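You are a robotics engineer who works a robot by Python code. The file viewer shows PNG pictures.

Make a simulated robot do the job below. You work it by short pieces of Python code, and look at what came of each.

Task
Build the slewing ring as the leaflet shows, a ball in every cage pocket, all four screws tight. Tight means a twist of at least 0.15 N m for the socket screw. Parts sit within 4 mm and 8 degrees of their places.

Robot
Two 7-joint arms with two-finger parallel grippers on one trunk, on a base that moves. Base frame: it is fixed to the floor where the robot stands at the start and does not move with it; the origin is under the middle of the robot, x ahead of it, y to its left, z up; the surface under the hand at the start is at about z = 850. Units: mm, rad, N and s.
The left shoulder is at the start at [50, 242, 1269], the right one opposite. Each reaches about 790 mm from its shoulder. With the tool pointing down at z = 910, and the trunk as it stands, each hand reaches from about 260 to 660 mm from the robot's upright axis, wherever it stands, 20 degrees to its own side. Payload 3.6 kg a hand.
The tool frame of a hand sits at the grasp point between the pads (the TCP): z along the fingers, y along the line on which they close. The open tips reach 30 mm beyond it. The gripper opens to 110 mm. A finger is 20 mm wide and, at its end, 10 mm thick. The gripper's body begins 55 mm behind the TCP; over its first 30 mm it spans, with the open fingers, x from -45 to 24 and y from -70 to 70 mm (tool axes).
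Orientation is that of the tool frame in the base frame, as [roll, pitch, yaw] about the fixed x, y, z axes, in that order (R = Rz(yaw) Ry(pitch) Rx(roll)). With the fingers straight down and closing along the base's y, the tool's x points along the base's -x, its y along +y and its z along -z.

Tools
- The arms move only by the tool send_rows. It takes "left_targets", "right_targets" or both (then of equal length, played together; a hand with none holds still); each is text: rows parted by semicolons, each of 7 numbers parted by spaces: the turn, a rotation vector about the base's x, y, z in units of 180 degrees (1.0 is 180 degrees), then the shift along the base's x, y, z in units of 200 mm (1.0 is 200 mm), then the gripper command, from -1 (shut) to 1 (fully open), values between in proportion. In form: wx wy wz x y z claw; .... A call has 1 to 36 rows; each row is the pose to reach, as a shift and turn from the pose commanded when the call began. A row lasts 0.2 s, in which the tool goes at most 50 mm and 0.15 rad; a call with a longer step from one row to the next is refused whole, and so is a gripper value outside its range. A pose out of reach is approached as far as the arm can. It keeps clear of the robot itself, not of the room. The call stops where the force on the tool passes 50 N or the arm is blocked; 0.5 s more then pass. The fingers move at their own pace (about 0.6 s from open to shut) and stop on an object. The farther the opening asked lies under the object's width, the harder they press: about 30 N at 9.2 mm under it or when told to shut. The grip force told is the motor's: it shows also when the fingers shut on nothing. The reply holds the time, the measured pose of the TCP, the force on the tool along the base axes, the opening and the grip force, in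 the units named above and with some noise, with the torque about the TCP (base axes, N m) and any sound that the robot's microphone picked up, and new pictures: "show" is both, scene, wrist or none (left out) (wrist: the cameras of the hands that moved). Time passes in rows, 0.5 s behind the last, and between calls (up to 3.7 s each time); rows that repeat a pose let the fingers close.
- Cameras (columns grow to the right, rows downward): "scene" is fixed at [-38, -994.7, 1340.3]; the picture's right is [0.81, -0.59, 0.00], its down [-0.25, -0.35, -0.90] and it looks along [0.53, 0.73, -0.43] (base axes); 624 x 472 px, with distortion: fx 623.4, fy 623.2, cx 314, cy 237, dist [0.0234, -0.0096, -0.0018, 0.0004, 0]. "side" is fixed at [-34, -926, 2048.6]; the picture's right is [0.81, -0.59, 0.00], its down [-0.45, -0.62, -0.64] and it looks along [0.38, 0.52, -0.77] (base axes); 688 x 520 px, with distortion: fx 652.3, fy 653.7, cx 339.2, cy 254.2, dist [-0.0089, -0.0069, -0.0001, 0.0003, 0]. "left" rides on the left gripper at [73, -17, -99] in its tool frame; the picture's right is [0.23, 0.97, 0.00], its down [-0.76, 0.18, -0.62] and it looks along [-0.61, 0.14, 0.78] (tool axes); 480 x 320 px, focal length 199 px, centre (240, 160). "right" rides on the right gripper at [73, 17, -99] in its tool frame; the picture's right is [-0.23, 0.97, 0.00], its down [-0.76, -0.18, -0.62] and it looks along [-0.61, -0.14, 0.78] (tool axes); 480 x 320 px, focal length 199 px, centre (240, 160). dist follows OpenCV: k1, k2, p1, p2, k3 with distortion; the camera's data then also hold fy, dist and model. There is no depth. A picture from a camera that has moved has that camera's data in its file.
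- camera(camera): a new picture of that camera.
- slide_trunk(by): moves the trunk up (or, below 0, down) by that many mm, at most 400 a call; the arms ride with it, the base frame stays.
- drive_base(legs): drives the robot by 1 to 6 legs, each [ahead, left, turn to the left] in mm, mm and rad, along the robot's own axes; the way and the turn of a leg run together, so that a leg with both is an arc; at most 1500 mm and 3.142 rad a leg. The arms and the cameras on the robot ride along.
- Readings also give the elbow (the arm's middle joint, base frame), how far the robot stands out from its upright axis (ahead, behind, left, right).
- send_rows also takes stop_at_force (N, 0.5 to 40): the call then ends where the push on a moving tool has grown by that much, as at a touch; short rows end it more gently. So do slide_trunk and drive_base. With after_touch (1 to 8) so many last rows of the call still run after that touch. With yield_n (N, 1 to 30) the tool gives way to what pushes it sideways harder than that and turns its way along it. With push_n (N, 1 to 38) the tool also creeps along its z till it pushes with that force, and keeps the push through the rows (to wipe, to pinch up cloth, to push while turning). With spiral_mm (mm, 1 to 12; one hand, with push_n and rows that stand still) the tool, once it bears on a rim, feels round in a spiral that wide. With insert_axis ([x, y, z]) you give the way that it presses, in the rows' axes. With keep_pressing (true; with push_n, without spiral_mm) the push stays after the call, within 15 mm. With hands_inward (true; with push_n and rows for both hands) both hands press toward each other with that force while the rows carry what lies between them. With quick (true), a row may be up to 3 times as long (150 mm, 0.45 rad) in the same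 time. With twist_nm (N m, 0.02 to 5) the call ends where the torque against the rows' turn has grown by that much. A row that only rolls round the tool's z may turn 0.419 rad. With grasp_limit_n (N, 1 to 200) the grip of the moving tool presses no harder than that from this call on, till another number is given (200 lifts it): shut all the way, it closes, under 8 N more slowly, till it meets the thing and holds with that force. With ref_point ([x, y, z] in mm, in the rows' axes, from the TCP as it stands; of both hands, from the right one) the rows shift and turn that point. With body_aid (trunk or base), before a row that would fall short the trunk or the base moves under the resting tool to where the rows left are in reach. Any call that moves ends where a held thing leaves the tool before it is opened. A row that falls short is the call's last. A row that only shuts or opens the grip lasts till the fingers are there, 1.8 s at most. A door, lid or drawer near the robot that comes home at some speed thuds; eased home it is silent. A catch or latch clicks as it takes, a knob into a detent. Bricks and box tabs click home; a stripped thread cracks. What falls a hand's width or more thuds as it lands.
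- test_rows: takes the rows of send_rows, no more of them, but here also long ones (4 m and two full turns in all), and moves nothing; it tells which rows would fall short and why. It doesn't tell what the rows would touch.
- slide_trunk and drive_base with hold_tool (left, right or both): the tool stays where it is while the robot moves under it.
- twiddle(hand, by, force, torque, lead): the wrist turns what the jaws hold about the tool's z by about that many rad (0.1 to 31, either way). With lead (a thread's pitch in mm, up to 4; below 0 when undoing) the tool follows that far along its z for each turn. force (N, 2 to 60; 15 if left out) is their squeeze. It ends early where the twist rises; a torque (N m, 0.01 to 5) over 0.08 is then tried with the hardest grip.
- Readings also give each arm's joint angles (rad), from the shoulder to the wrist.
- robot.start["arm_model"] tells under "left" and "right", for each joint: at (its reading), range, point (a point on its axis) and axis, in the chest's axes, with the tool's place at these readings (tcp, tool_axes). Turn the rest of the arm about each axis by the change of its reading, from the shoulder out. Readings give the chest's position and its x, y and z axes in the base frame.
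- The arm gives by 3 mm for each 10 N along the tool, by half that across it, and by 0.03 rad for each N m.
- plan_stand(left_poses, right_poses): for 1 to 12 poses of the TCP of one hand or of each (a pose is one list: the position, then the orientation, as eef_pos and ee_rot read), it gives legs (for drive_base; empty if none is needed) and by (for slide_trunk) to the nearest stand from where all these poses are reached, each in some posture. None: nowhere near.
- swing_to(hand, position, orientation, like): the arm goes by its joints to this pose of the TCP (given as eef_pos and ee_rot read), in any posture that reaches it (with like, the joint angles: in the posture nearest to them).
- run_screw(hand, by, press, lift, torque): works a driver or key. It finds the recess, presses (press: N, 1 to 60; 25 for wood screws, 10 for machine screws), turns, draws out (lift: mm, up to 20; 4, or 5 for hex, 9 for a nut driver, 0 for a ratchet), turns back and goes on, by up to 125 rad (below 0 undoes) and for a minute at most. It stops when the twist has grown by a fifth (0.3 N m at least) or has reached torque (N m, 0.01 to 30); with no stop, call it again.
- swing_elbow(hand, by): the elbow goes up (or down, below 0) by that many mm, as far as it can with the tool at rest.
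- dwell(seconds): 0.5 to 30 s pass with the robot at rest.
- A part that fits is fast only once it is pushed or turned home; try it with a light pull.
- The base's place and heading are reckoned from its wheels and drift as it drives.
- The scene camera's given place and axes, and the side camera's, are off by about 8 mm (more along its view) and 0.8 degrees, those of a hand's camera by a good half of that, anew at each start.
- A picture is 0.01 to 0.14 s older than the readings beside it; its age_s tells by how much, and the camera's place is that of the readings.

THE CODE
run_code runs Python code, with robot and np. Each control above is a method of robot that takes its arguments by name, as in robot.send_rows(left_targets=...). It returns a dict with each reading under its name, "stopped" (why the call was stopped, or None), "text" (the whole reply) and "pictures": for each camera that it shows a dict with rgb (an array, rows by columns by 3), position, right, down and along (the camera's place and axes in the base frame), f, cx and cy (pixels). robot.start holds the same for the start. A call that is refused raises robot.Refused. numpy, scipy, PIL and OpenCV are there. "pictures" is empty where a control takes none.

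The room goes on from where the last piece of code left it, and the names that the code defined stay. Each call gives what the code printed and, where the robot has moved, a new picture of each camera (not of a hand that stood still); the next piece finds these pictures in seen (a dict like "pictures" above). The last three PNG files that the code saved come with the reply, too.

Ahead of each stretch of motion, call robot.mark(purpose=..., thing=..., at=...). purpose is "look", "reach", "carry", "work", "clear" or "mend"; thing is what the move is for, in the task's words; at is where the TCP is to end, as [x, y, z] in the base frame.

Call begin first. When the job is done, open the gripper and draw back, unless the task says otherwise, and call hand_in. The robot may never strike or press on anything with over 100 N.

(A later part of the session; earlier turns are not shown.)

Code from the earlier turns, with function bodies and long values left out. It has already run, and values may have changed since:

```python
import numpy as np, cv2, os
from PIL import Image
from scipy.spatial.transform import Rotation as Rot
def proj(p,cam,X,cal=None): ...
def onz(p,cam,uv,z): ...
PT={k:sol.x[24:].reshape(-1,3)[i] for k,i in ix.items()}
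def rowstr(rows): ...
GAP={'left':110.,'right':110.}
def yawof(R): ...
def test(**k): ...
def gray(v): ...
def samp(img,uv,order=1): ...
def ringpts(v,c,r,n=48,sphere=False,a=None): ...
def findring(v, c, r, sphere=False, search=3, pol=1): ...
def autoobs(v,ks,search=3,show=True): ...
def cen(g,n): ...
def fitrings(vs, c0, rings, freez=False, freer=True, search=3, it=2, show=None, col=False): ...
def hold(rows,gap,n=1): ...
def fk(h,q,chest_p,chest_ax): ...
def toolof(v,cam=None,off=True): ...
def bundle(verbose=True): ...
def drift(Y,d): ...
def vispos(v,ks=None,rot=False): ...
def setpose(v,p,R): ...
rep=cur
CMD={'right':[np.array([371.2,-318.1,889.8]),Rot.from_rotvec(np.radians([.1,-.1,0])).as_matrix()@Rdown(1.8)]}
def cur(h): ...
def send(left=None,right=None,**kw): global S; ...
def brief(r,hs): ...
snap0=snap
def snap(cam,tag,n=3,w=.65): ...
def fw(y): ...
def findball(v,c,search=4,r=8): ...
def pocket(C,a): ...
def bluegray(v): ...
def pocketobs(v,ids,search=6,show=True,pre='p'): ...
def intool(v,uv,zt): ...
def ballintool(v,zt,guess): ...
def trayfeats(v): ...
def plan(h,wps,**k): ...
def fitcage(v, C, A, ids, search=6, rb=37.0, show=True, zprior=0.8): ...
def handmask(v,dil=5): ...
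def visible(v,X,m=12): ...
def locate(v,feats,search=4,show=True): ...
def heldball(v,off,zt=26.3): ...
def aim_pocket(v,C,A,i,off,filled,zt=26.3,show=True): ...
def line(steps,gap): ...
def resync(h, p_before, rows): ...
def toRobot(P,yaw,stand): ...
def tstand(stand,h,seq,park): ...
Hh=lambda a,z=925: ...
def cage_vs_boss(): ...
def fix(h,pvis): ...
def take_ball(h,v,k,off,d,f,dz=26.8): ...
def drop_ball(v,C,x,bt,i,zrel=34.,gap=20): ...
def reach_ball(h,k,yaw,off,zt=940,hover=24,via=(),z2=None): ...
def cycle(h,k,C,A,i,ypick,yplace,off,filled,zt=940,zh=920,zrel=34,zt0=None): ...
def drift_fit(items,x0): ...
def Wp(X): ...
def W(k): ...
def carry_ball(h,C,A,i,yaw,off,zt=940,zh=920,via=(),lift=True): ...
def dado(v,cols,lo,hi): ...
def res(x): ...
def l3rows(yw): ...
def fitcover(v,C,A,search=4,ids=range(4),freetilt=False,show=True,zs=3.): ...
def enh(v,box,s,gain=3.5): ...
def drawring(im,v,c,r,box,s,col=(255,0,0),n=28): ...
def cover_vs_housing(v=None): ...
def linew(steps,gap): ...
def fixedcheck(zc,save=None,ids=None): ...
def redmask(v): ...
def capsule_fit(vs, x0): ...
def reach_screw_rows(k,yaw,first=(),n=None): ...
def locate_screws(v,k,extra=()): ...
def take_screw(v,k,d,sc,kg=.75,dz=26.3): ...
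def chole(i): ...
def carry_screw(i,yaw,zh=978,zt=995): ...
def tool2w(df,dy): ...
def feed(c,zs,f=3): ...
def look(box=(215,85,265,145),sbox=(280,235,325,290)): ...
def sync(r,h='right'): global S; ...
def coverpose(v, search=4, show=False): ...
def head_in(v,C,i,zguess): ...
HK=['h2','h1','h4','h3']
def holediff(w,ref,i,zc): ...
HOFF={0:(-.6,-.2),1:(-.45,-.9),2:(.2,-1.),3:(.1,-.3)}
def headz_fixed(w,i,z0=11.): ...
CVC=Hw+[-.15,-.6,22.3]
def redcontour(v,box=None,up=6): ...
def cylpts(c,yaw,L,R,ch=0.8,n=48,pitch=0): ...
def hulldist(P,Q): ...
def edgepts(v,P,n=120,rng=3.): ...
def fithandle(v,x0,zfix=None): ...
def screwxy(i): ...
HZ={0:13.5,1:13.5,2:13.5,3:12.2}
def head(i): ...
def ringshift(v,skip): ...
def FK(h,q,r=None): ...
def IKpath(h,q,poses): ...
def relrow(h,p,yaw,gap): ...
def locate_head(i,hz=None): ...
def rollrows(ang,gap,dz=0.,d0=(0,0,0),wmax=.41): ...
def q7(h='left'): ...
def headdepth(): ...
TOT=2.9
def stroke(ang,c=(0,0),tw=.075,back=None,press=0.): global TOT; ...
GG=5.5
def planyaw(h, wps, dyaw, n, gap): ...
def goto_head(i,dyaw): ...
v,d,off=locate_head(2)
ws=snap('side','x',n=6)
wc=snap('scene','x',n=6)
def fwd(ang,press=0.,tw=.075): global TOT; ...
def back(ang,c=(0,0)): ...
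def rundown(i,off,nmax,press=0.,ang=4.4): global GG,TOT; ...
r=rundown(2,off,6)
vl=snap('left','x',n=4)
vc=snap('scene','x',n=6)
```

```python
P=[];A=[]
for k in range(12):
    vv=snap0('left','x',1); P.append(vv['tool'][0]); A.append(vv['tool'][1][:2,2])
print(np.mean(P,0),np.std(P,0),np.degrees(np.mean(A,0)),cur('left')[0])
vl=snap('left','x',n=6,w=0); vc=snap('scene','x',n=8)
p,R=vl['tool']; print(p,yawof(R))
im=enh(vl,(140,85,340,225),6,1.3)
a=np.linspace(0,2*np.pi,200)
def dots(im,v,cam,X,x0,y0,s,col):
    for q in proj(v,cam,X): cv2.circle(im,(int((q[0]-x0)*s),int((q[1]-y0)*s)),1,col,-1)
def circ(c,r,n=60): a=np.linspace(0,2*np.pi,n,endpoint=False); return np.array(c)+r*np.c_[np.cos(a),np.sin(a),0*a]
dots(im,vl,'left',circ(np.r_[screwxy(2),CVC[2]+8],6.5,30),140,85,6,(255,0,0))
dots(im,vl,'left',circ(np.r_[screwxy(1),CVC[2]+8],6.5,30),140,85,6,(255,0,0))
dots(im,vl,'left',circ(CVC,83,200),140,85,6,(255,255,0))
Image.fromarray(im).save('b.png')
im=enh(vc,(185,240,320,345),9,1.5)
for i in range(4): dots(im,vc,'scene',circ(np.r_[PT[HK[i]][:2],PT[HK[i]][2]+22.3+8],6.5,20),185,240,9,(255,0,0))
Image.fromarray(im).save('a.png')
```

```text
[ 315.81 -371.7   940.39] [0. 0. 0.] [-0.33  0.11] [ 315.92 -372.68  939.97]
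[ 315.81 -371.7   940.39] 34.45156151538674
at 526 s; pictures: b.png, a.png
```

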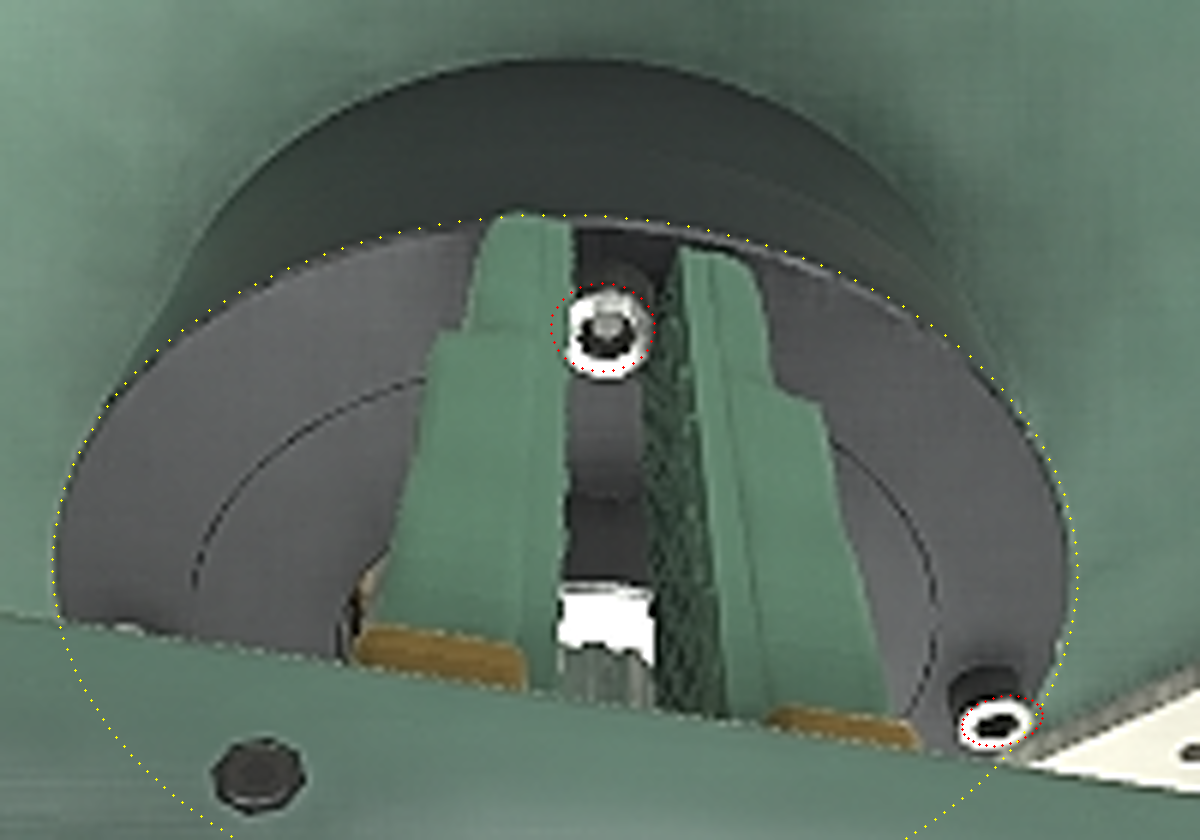

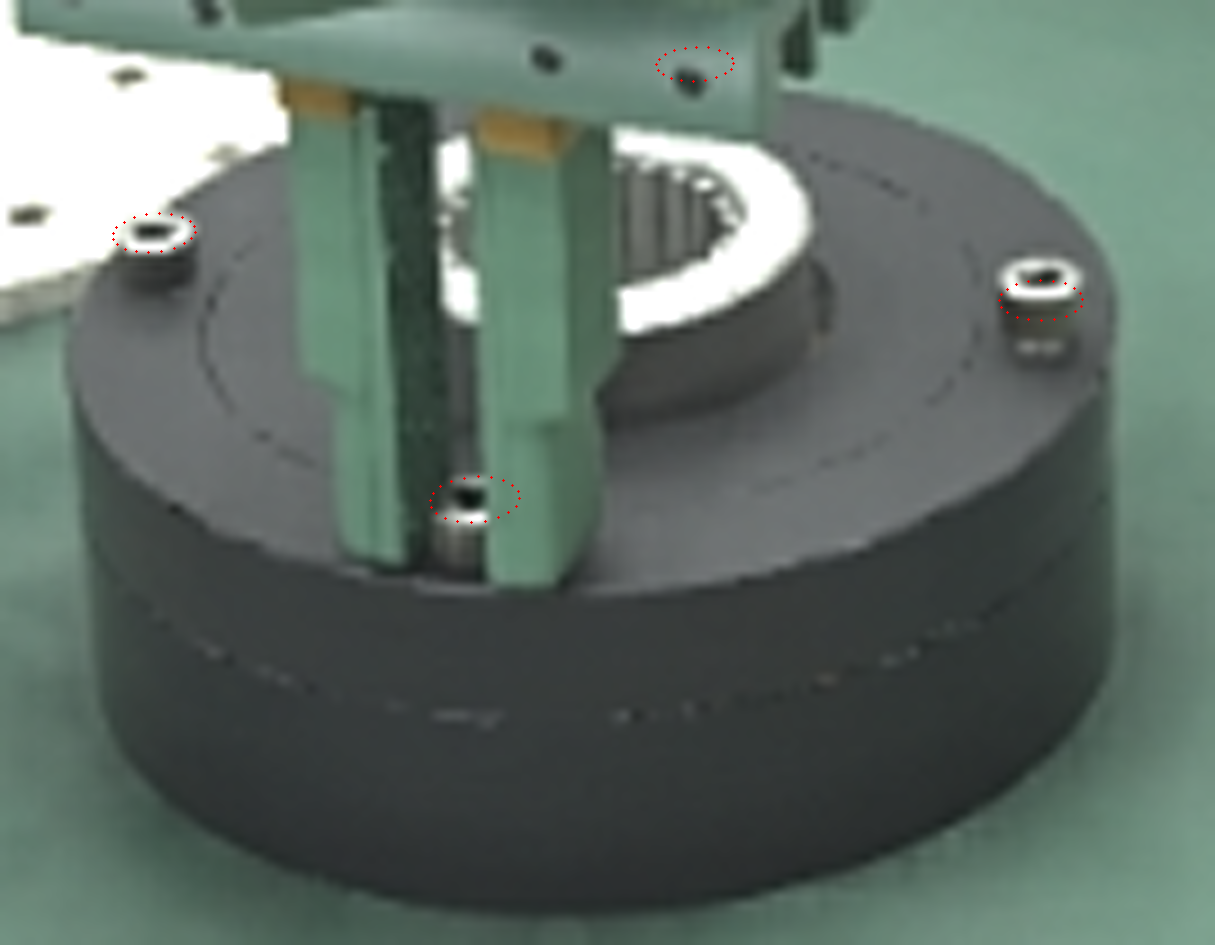

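```python
HZ[2]=8.
def rundown(i,off,nmax,first,press=0.,ang=4.5):
    global TOT,GG
    TOT=0; GG=7.
    p,R=cur('left'); tt=p+np.r_[off[:2]*.9,off[2]-HZ[i]+36.8+press]
    r0=send(left=hold(plan('left',[(np.r_[tt[:2],p[2]-8],None,24,5),(tt,None,19)],v=12),GG,3))
    assert 10.5<r0['left_finger_gap']<13.5 and abs(r0['left_wrist_force'][2])<4
    robot.mark(purpose="work",thing="socket screw",at=[float(a) for a in tt])
    r=fwd(first,press)
    for k in range(nmax-1):
        if r['stopped']: break
        F=(np.array(r0['left_wrist_force'][:2])+r['left_wrist_force'][:2])/2
        if np.linalg.norm(F)>9 or r['left_wrist_force'][2]>6: print('force'); break
        c=F*.12 if np.linalg.norm(F)>1.5 else (0,0)
        GG=7. if r['left_finger_gap']>11.6 else 6.
        r0=back(ang,c); r=fwd(ang)
    return r
goto_head(3,195-yawof(cur('left')[1]))
v,d,off=locate_head(3)
```

```text
left t=526.9 cmd [ 315.92 -372.68  939.97] yaw 34.1 | rep-cmd [-0.57 -0.02 -0.4 ] [0.22 0.46 0.65] gap 23.9 grip 0.1 F [0.1, 0.0, -0.7] M [0.02, -0.02, -0.02] q [1.578, -0.307, -1.997, 1.141, -1.852, 1.391, -0.887]
left t=531.6 cmd [ 418.46 -375.09  964.  ] yaw -165.0 | rep-cmd [ 0.78  1.01 -0.28] [-0.44 -0.28  1.11] gap 23.9 grip 0.0 F [-0.6, -0.8, 0.3] M [0.0, 0.01, -0.01] q [1.518, -0.154, -1.794, 1.011, -2.051, 1.576, 1.602]
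target [0.44 0.17 0.97] 12.3
head 0 [ 2.67 -0.43  0.99] 9.5 | head 1 [ 0.11 -1.23  0.99] 8.6 | boss [0.46 0.1  1.01] 8.5

shift [-0.29  0.34  0.19] res [ 0.1 -0.4 -1.9  0.2  0.4  1.   0.1 -0.3] head - tool [ -0.33  -0.8  -44.62] tool-cmd [ 0.27  0.35 -0.1 ]
at 532 s; pictures: scene, left, side, a.png
```

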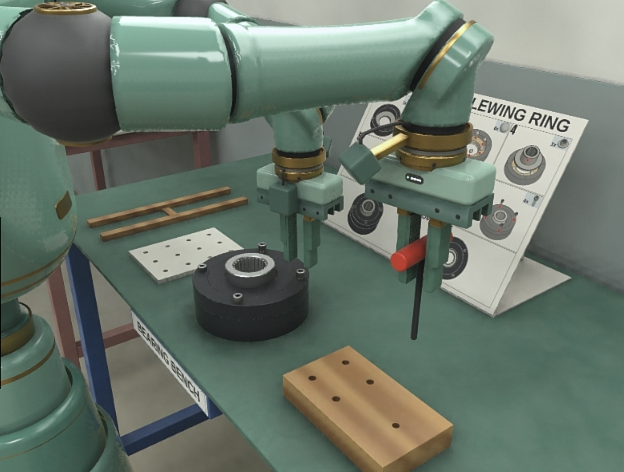

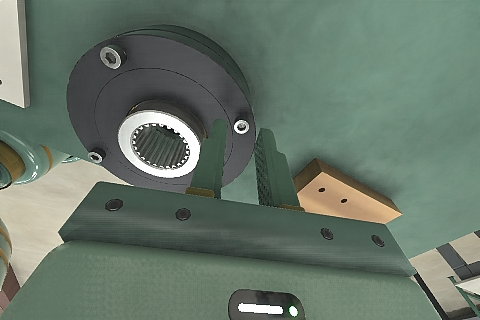

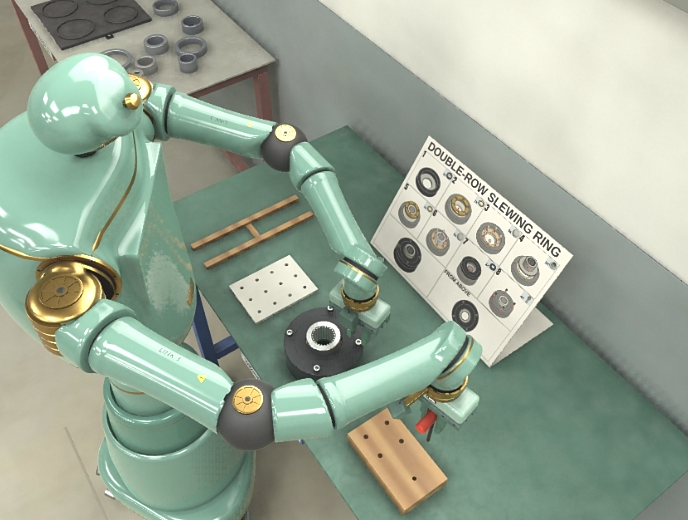

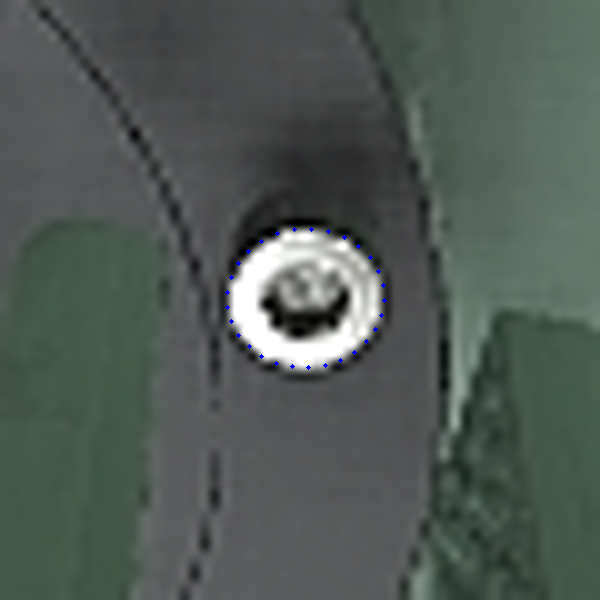

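```python
print([np.round(onz(ws,'side',np.array(u,float),847.5)) for u in ((372,243),(492,364))])
r=rundown(3,off,6,3.75,ang=4.5)
vl=snap('left','x',n=4); Image.fromarray(enh(vl,(210,100,270,165),12,1.5)).save('b.png')
def scenecheck(name='a.png'):
    vc=snap('scene','x',n=8); im=enh(vc,(185,230,320,345),9,1.5)
    for i in range(4): dots(im,vc,'scene',circ(np.r_[PT[HK[i]][:2],PT[HK[i]][2]+22.3+8],6.5,20),185,230,9,(255,0,0))
    Image.fromarray(im).save(name); return vc
vc=scenecheck()
```

```text
[array([ 646., -130.,  848.]), array([ 642., -544.,  848.])]
left t=534.0 cmd [ 418.16 -375.81  943.98] yaw -165.0 | rep-cmd [ 2.29  0.31 -1.32] [-0.2  -0.28  0.97] gap 12.0 grip 12.0 F [1.3, -0.5, 0.5] M [0.01, -0.04, 0.0] q [1.475, -0.173, -1.808, 0.96, -2.058, 1.545, 1.59]
left t=536.7 cmd [ 418.16 -375.81  943.23] yaw -19.9 | rep-cmd [-1.28  0.32 -0.31] [0.43 0.44 0.34] gap 11.9 grip 14.5 F [-2.0, -1.0, 1.0] M [-0.03, 0.09, 0.06] q [1.587, -0.223, -2.032, 0.937, -1.737, 1.395, -2.147]
   total 3.8
   head top at tool z 24.2 (4), socket 23.0 (6)
left t=540.6 cmd [ 418.16 -375.81  944.13] yaw -122.0 | rep-cmd [0.06 0.59 0.37] [ 0.29 -0.24  0.68] gap 12.2 grip 17.3 F [-1.1, 0.9, -0.1] M [0.05, 0.0, 0.02] q [1.445, -0.18, -1.759, 0.937, -2.126, 1.593, 2.304]
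left t=543.6 cmd [ 418.16 -375.81  943.23] yaw -19.9 | rep-cmd [ 0.25  0.41 -0.73] [ 0.23 -0.06  0.68] gap 12.2 grip 16.3 F [2.1, 0.4, 1.5] M [-0.01, -0.06, 0.03] q [1.587, -0.229, -2.042, 0.932, -1.735, 1.389, -2.136]
   total 8.2
   head top at tool z 26.4 (4), socket 26.5 (6)
left t=547.5 cmd [ 418.16 -375.81  944.13] yaw -122.0 | rep-cmd [ 1.2   1.3  -0.11] [-0.1  -0.39  0.98] gap 12.7 grip 18.5 F [1.3, -1.0, 0.6] M [-0.03, 0.01, 0.01] q [1.438, -0.169, -1.744, 0.956, -2.147, 1.595, 2.316]
left t=550.3 cmd [ 418.16 -375.81  943.23] yaw -19.9 | rep-cmd [ 0.2   0.31 -0.09] [0.42 0.12 0.51] gap 12.7 grip 18.2 F [0.2, 2.6, 0.9] M [0.01, 0.01, -0.03] q [1.585, -0.232, -2.037, 0.925, -1.737, 1.398, -2.149]
   total 12.8
   head top at tool z 28.0 (5), socket 26.7 (7)
left t=554.3 cmd [ 418.16 -375.81  944.13] yaw -122.0 | rep-cmd [ 0.25  1.67 -0.37] [-0.05 -0.42  0.98] gap 11.1 grip 12.9 F [2.4, -1.4, 1.1] M [-0.04, -0.01, 0.04] q [1.459, -0.173, -1.773, 0.962, -2.11, 1.58, 2.332]
left t=557.2 cmd [ 418.16 -375.81  943.23] yaw -19.9 | rep-cmd [ 0.37 -0.04 -0.98] [0.39 0.19 0.42] gap 11.1 grip 13.7 F [1.6, 0.3, -0.7] M [-0.04, -0.06, 0.0] q [1.595, -0.229, -2.046, 0.937, -1.723, 1.391, -2.143]
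   total 17.2
   head top at tool z 27.9 (4), socket 26.6 (5)
left t=561.5 cmd [ 418.4  -375.88  944.13] yaw -122.0 | rep-cmd [0.33 2.17 0.23] [ 0.04 -0.11  0.79] gap 11.7 grip 17.7 F [-0.7, -0.2, 0.0] M [0.01, 0.01, -0.03] q [1.47, -0.173, -1.785, 0.96, -2.086, 1.571, 2.325]
left t=563.5 cmd [ 418.4  -375.88  943.23] yaw -19.9 | rep-cmd [0.09 1.07 0.06] [ -0.01   0.62 125.61] gap 10.9 grip 15.5 F [-0.5, 0.7, 0.4] M [0.03, 0.02, 0.08] q [1.559, -0.192, -1.953, 0.967, -1.845, 1.435, 0.051]
STOPPED stopped in row 8 (left hand): the torque grew by the amount asked; the commanded pose is now the measured one
   total 19.6
   head top at tool z 29.0 (4), socket 28.7 (5)
at 563 s; pictures: scene, left, side, b.png, a.png
```

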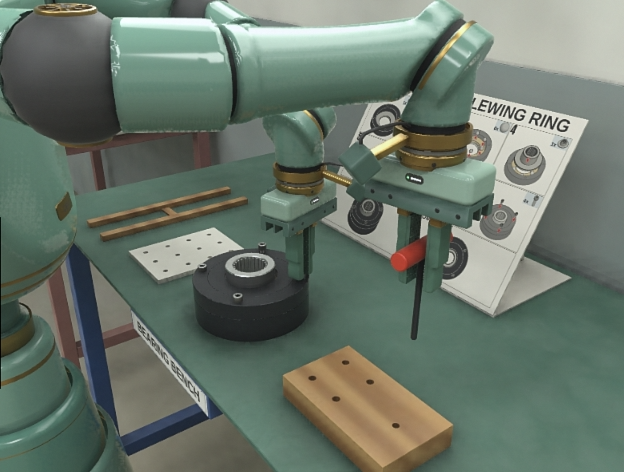

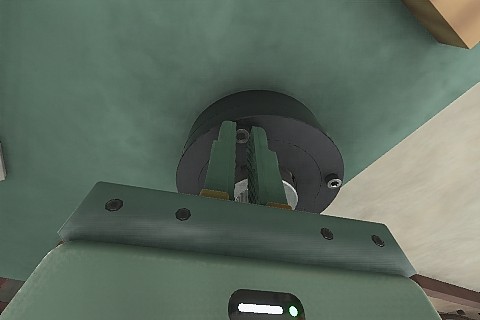

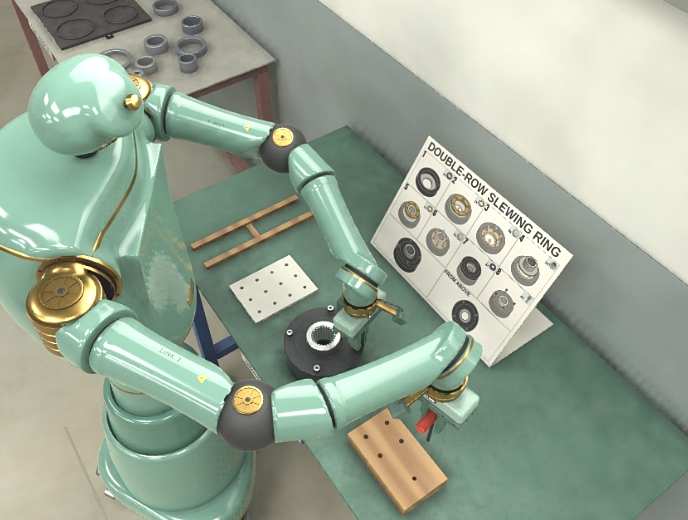

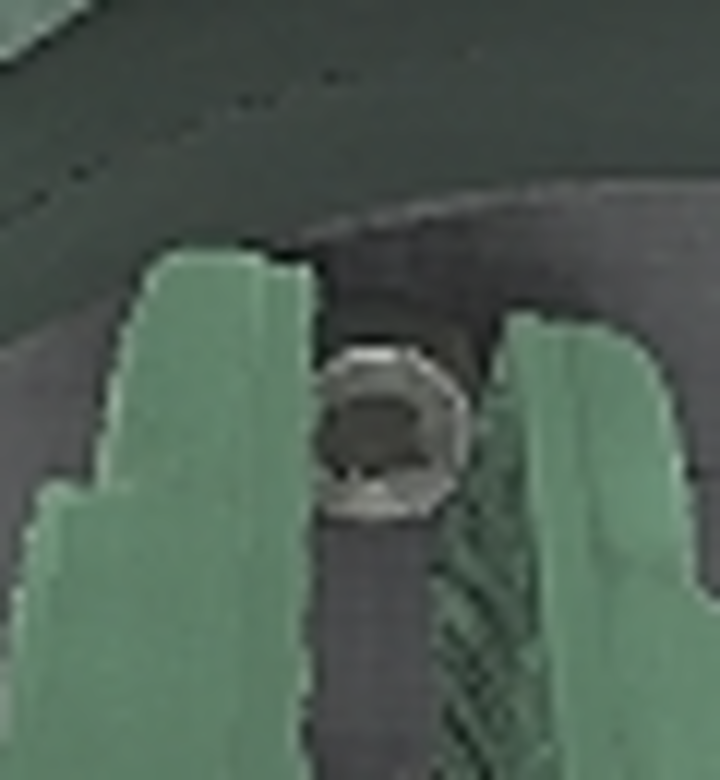

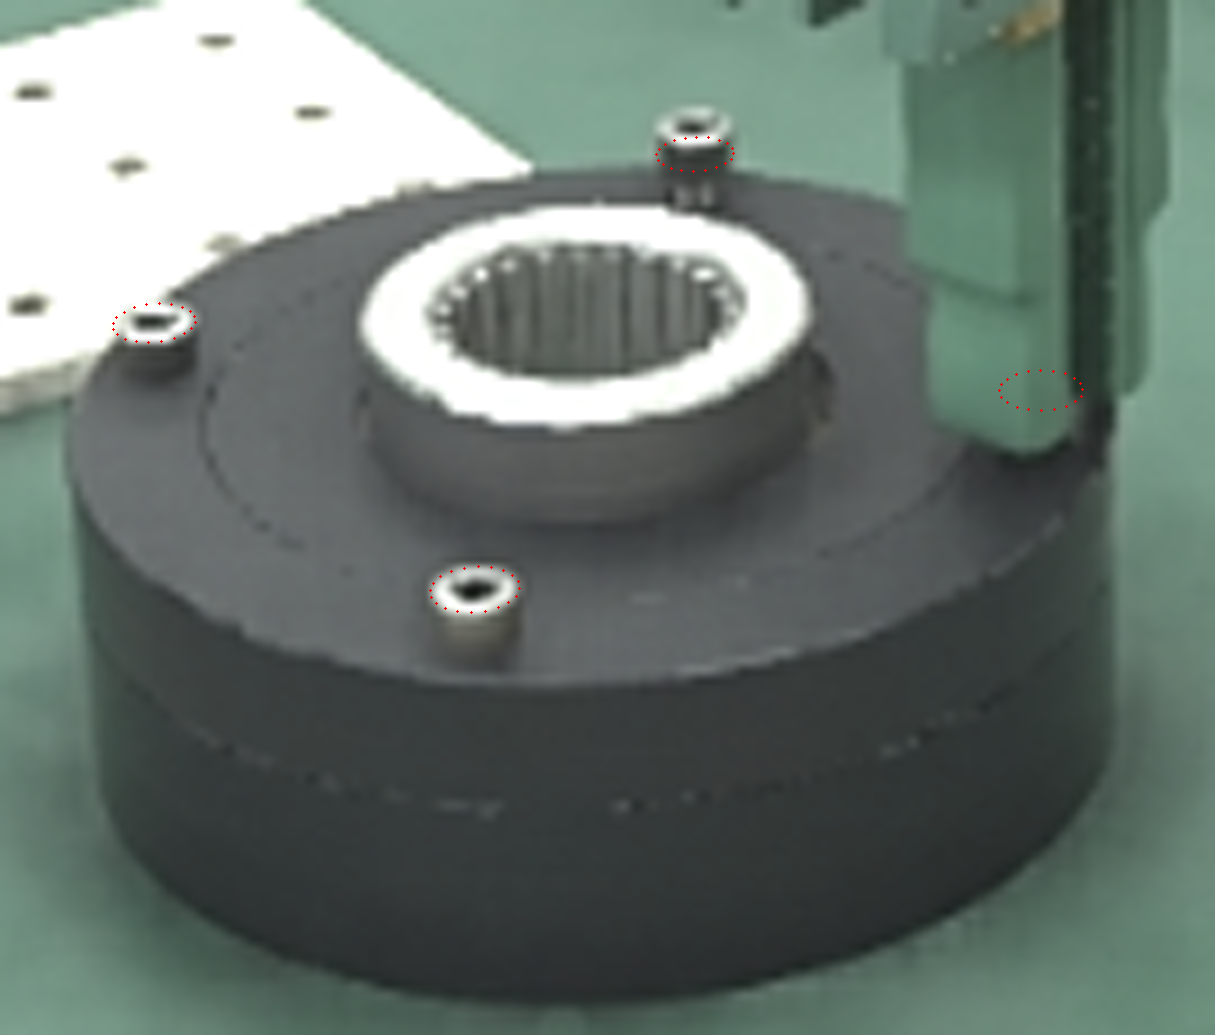

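```python
HZ[3]=8.
goto_head(0,222-yawof(cur('left')[1]))
v,d,off=locate_head(0)
vc=scenecheck('b.png')
```

```text
left t=564.0 cmd [ 418.4  -375.88  943.67] yaw 105.0 | rep-cmd [ 1.02 -1.07  0.44] [-0.38  0.29  0.41] gap 24.0 grip 0.2 F [0.3, 0.2, 0.4] M [-0.02, 0.01, 0.01] q [1.559, -0.195, -1.953, 0.962, -1.843, 1.436, 0.037]
left t=567.6 cmd [ 421.91 -273.38  964.  ] yaw -138.0 | rep-cmd [ 0.42  1.03 -0.34] [-0.07 -0.51  0.68] gap 24.0 grip 0.1 F [-0.9, -0.3, 0.7] M [-0.01, 0.02, 0.0] q [1.553, 0.19, -1.815, 1.592, -2.149, 1.564, 2.318]
target [ 0.41 -0.07  0.97] 12.4
head 1 [ 0.11 -0.54  0.99] 13.1 | 
shift [-0.34 -0.04  0.08] res [-0.1 -0.2  0.1  0.3] head - tool [  0.14  -0.53 -43.19] tool-cmd [ 0.15  0.36 -0.12]
at 568 s; pictures: scene, left, side, a.png, b.png
```

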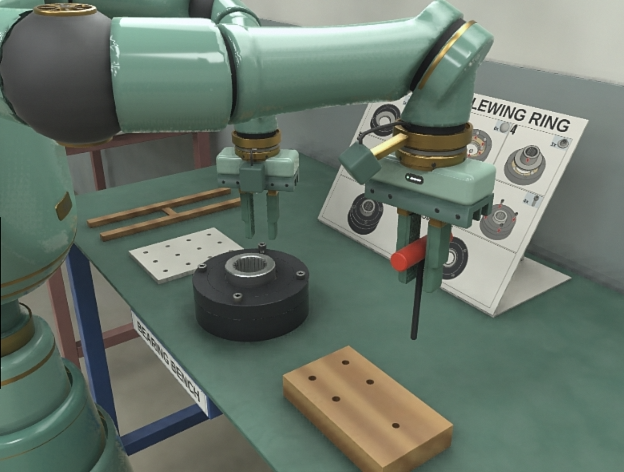

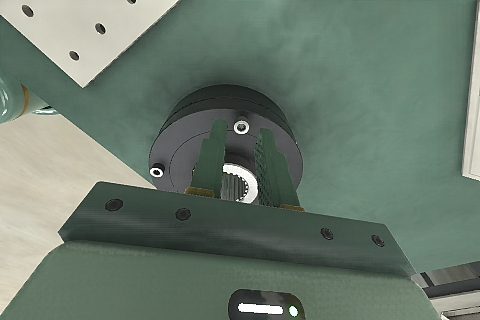

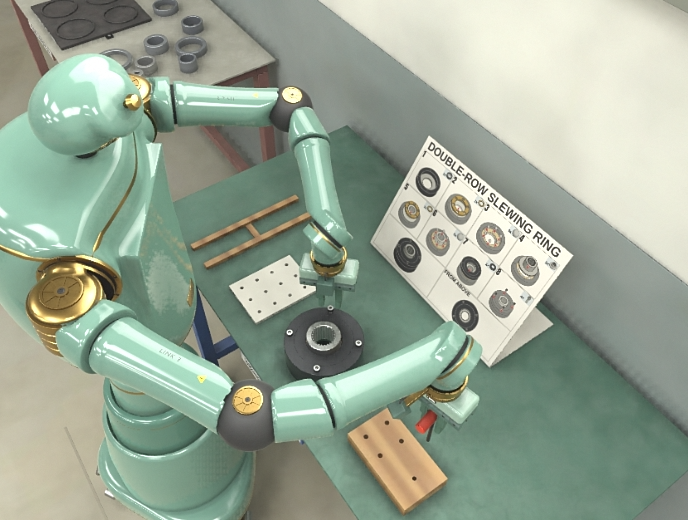

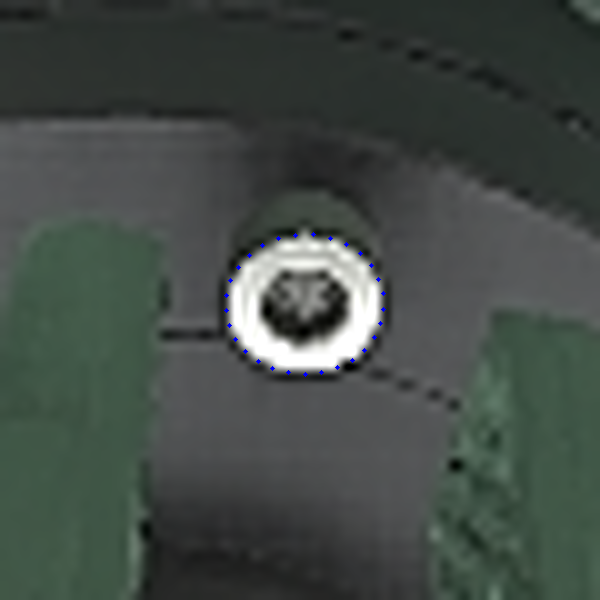

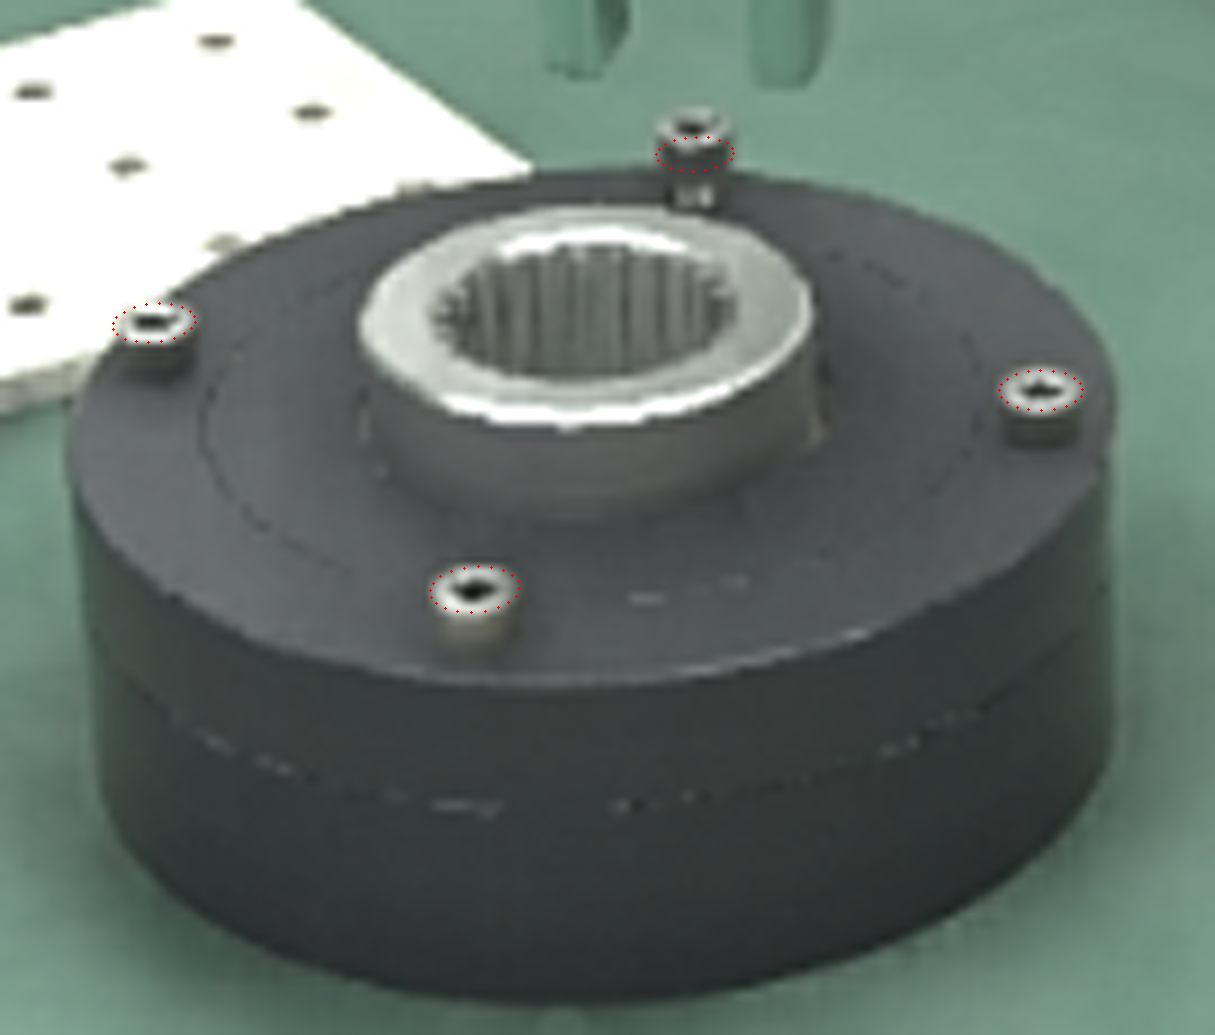

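```python
off2=off+[0,0,-0.8]
r=rundown(0,off2,7,4.55,press=1.,ang=4.55)
vl=snap('left','x',n=4); Image.fromarray(enh(vl,(210,100,270,165),12,1.5)).save('b.png')
vc=scenecheck()
```

```text
left t=569.6 cmd [ 422.04 -273.86  944.31] yaw -138.0 | rep-cmd [ 1.14  0.72 -0.51] [-0.17 -0.6   0.56] gap 12.0 grip 16.8 F [1.7, -1.2, 1.4] M [0.01, -0.01, 0.03] q [1.517, 0.178, -1.831, 1.56, -2.168, 1.536, 2.32]
left t=573.0 cmd [ 422.04 -273.86  942.4 ] yaw -38.7 | rep-cmd [0.97 0.83 0.49] [ 0.53 -0.03  0.12] gap 12.0 grip 16.9 F [0.4, -1.7, 2.1] M [-0.16, 0.02, 0.03] q [1.77, 0.058, -2.171, 1.546, -1.73, 1.166, -2.126]
   total 4.5
   head top at tool z 24.2 (5), socket 23.8 (6)
left t=577.1 cmd [ 422.16 -274.04  943.31] yaw -138.0 | rep-cmd [0.85 0.83 0.03] [ 0.16 -0.34  0.75] gap 12.0 grip 16.7 F [-0.2, 2.1, 0.5] M [0.06, 0.03, 0.0] q [1.504, 0.18, -1.82, 1.553, -2.178, 1.548, 2.309]
left t=580.1 cmd [ 422.16 -274.04  942.4 ] yaw -38.7 | rep-cmd [-0.94  1.72 -0.14] [0.56 0.5  0.18] gap 12.0 grip 16.7 F [-2.2, -0.3, 0.0] M [-0.07, 0.06, 0.01] q [1.761, 0.063, -2.164, 1.541, -1.73, 1.168, -2.136]
   total 9.1
   head top at tool z 23.1 (5), socket 22.7 (8)
left t=584.3 cmd [ 422.02 -273.93  943.31] yaw -138.0 | rep-cmd [ 0.76  1.18 -0.51] [-0.04 -0.69  0.61] gap 12.3 grip 16.7 F [1.1, -1.0, 1.6] M [-0.03, -0.06, -0.03] q [1.518, 0.176, -1.836, 1.56, -2.168, 1.534, 2.325]
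left t=587.3 cmd [ 422.02 -273.93  942.4 ] yaw -38.7 | rep-cmd [ 0.22 -0.44  0.14] [ 0.5  -0.05  0.47] gap 12.0 grip 15.1 F [0.3, -2.8, -1.0] M [-0.13, 0.01, 0.04] q [1.772, 0.058, -2.173, 1.545, -1.728, 1.162, -2.117]
   total 13.6
   head top at tool z 26.4 (5), socket 25.6 (8)
left t=591.4 cmd [ 422.1  -274.16  943.31] yaw -138.0 | rep-cmd [1.13 0.94 0.61] [ 0.01 -0.46  0.67] gap 12.3 grip 18.7 F [-0.7, 0.8, -0.2] M [-0.01, 0.0, -0.02] q [1.534, 0.178, -1.848, 1.562, -2.143, 1.517, 2.33]
left t=594.4 cmd [ 422.1  -274.16  942.4 ] yaw -38.7 | rep-cmd [-1.26  0.93 -0.87] [0.7  0.47 0.48] gap 12.3 grip 18.8 F [-1.9, -0.1, 0.7] M [-0.06, 0.04, 0.0] q [1.775, 0.059, -2.173, 1.546, -1.714, 1.162, -2.128]
   total 18.2
   head top at tool z 24.6 (6), socket 24.3 (7)
left t=598.6 cmd [ 422.1  -274.16  943.31] yaw -138.0 | rep-cmd [1.56 1.85 0.39] [-0.03 -0.53  0.3 ] gap 11.0 grip 12.3 F [-0.8, 0.2, 0.3] M [-0.02, 0.0, 0.02] q [1.52, 0.176, -1.845, 1.555, -2.152, 1.517, 2.32]
left t=601.9 cmd [ 422.1  -274.16  942.4 ] yaw -38.7 | rep-cmd [-1.14  1.9   1.38] [0.72 0.24 0.16] gap 11.0 grip 12.7 F [-1.5, -1.2, 0.6] M [-0.02, 0.06, -0.01] q [1.763, 0.054, -2.175, 1.536, -1.723, 1.162, -2.133]
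   total 22.8
   head top at tool z 26.3 (4), socket 26.0 (8)
left t=606.0 cmd [ 422.1  -274.16  943.31] yaw -138.0 | rep-cmd [ 1.33  0.31 -0.73] [-0.25 -0.61  0.24] gap 12.1 grip 18.1 F [0.3, -0.7, 0.3] M [0.0, 0.0, 0.01] q [1.536, 0.171, -1.864, 1.559, -2.133, 1.497, 2.334]
left t=608.5 cmd [ 422.1  -274.16  942.4 ] yaw -38.7 | rep-cmd [-1.8  -0.    0.65] [ 0.45  0.79 87.26] gap 10.7 grip 14.7 F [-0.2, -0.7, 0.1] M [-0.04, 0.0, 0.05] q [1.719, 0.096, -2.107, 1.545, -1.799, 1.216, -0.625]
STOPPED stopped in row 10 (left hand): the torque grew by the amount asked; the commanded pose is now the measured one
   total 25.8
   head top at tool z 27.5 (6), socket 26.7 (10)
at 608 s; pictures: scene, left, side, b.png, a.png
```

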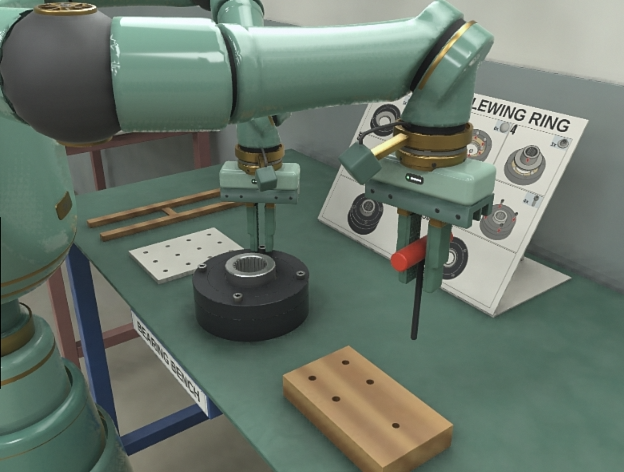

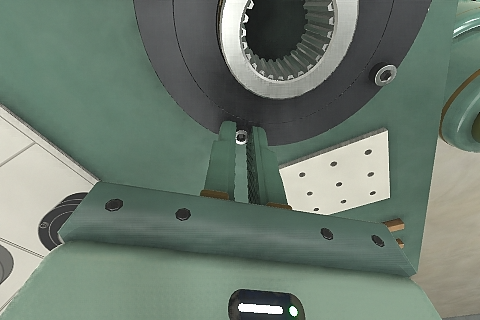

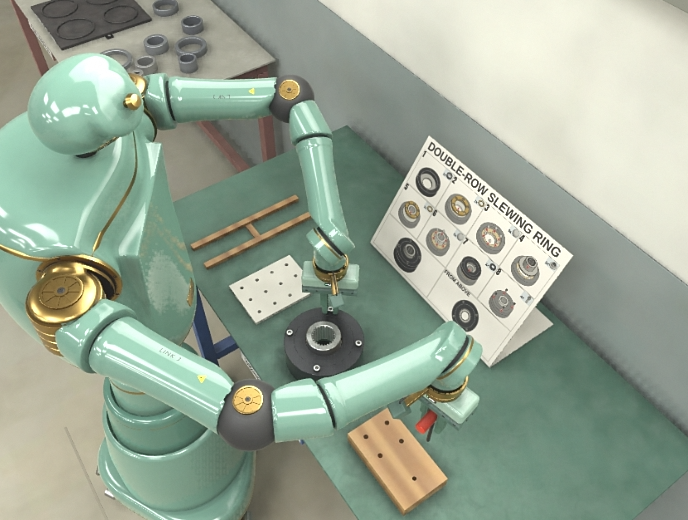

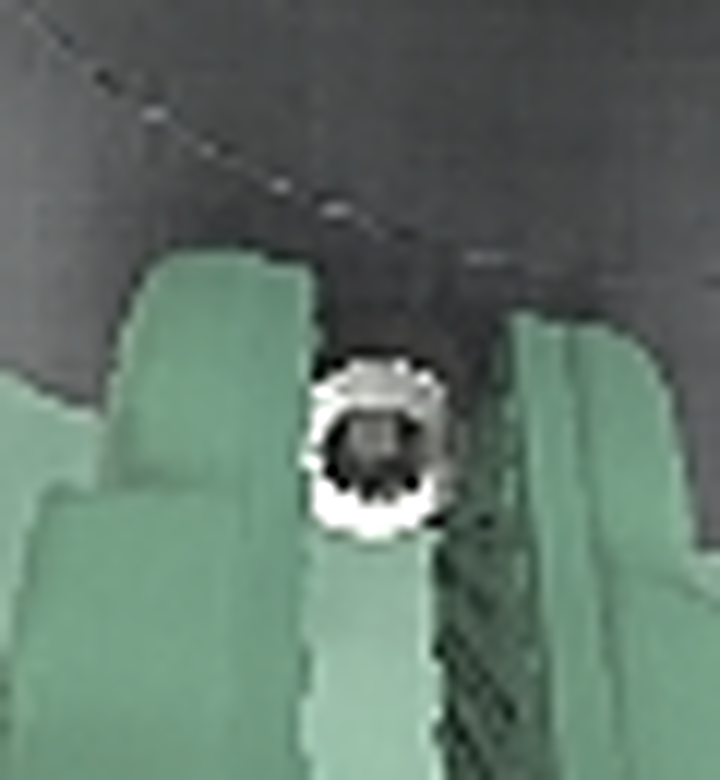

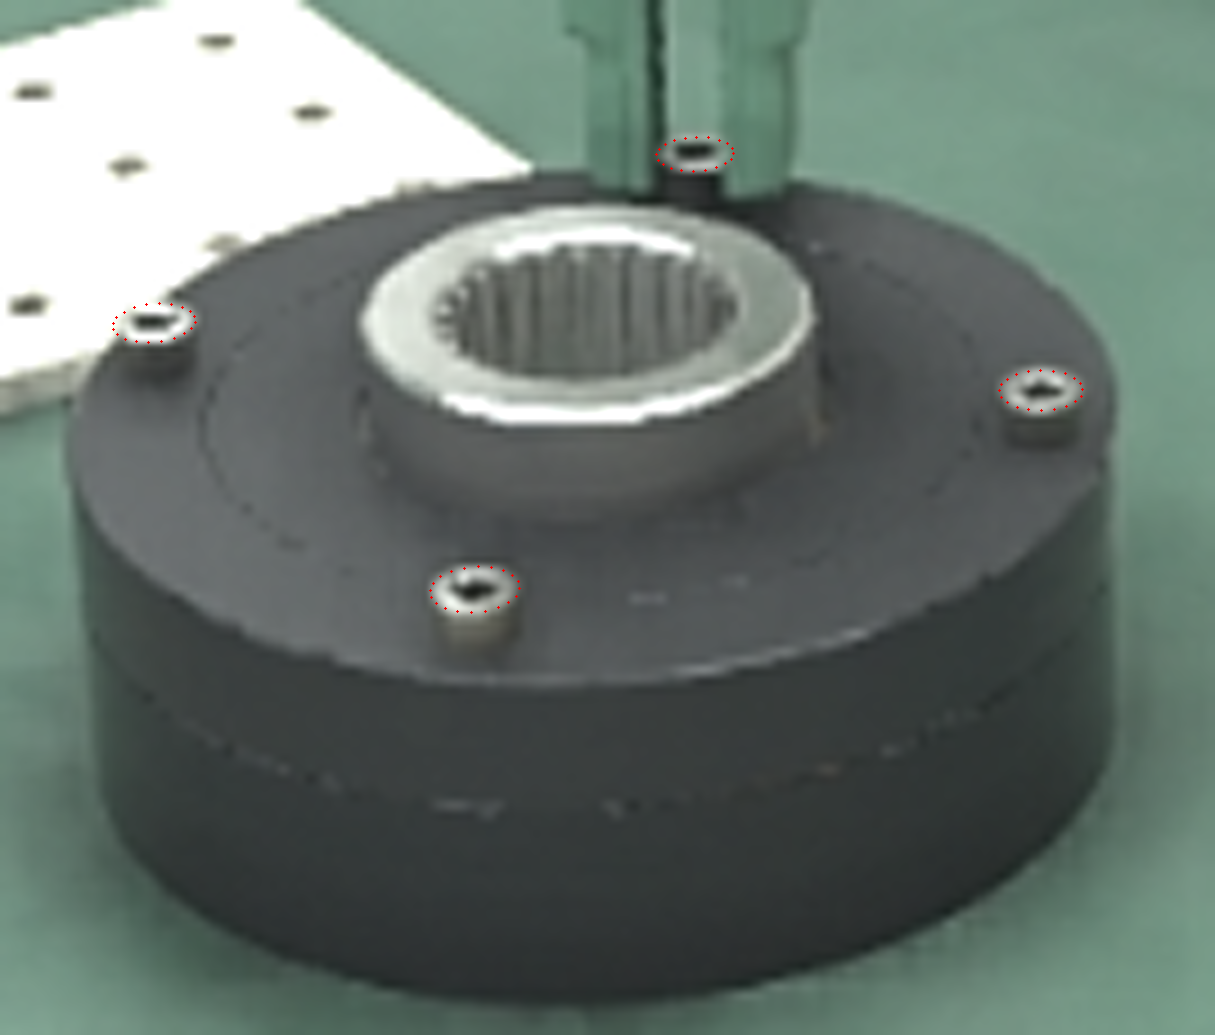

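```python
HZ[0]=8.
def screwxy(i): return chole(i)[:2]-0.9*np.array(HOFF[i])
pl,Rl=cur('left'); t=screwxy(2)
robot.mark(purpose="clear",thing="socket screw",at=[490.,40.,1050.])
send(left=[[0,0,0,0,0,0,24/55-1]])
wl=[(pl+[0,0,55],None,24,22),((490,40,1050),25,110)]
wr=[((t[0]+2,t[1]-22,1040),97,0,16),((t[0],t[1],1019.5),100,0)]
GAP['right']=0
rl=plan('left',wl,v=40); rr=plan('right',wr,v=36,w=.135); n=max(len(rl),len(rr)); rl=plan('left',wl,v=40,n=n); rr=plan('right',wr,v=36,w=.135,n=n)
tt=test(left=rl,right=rr); print(n,tt)
if tt=='every row is in reach':
    robot.mark(purpose="carry",thing="hex key",at=[float(t[0]),float(t[1]),1019.5])
    send(left=rl,right=rr)
    v,vc=look(box=(215,60,275,120),sbox=(216,260,261,315))
    d,rel=ringshift(v,2)
```

```text
left t=609.1 cmd [ 422.1  -274.16  942.71] yaw 48.3 | rep-cmd [0.82 0.81 0.5 ] [-0.02  0.87 -0.25] gap 23.9 grip 0.0 F [-0.7, 0.4, 0.5] M [-0.03, -0.01, -0.04] q [1.719, 0.098, -2.108, 1.546, -1.799, 1.216, -0.635]
14 every row is in reach
left t=612.4 cmd [ 490.   40. 1050.] yaw 25.0 | rep-cmd [ 0.18  1.32 -2.09] [0.28 0.86 0.01] gap 110.1 grip 0.1 F [0.3, 0.5, 0.0] M [0.03, 0.0, 0.02] q [2.171, 1.293, -2.248, 2.419, -2.082, 1.621, -1.504]
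right t=612.4 cmd [ 316.57 -371.45 1019.5 ] yaw 100.0 | rep-cmd [ 1.63  1.82 -0.35] [ 0.16 -0.4   0.14] gap 17.8 grip 30.2 F [0.5, 0.1, -0.6] M [0.0, 0.01, -0.03] q [1.415, 0.668, -1.485, 2.019, 2.002, -1.936, -0.384]
head 0 [ 0.44 -0.07  0.98] 10.6 | head 1 [-3.6   7.76  0.66] 2.1 | head 3 [1.07 0.86 0.98] 10.9 | boss [1.28 0.89 1.02] 6.0
shift [ 0.22 -1.12  0.96] res [ 0.2  0.2 -0.1 -0.1] head in tool frame [  0.45   2.33 104.83]
at 612 s; pictures: scene, right, left, side, a.png
```

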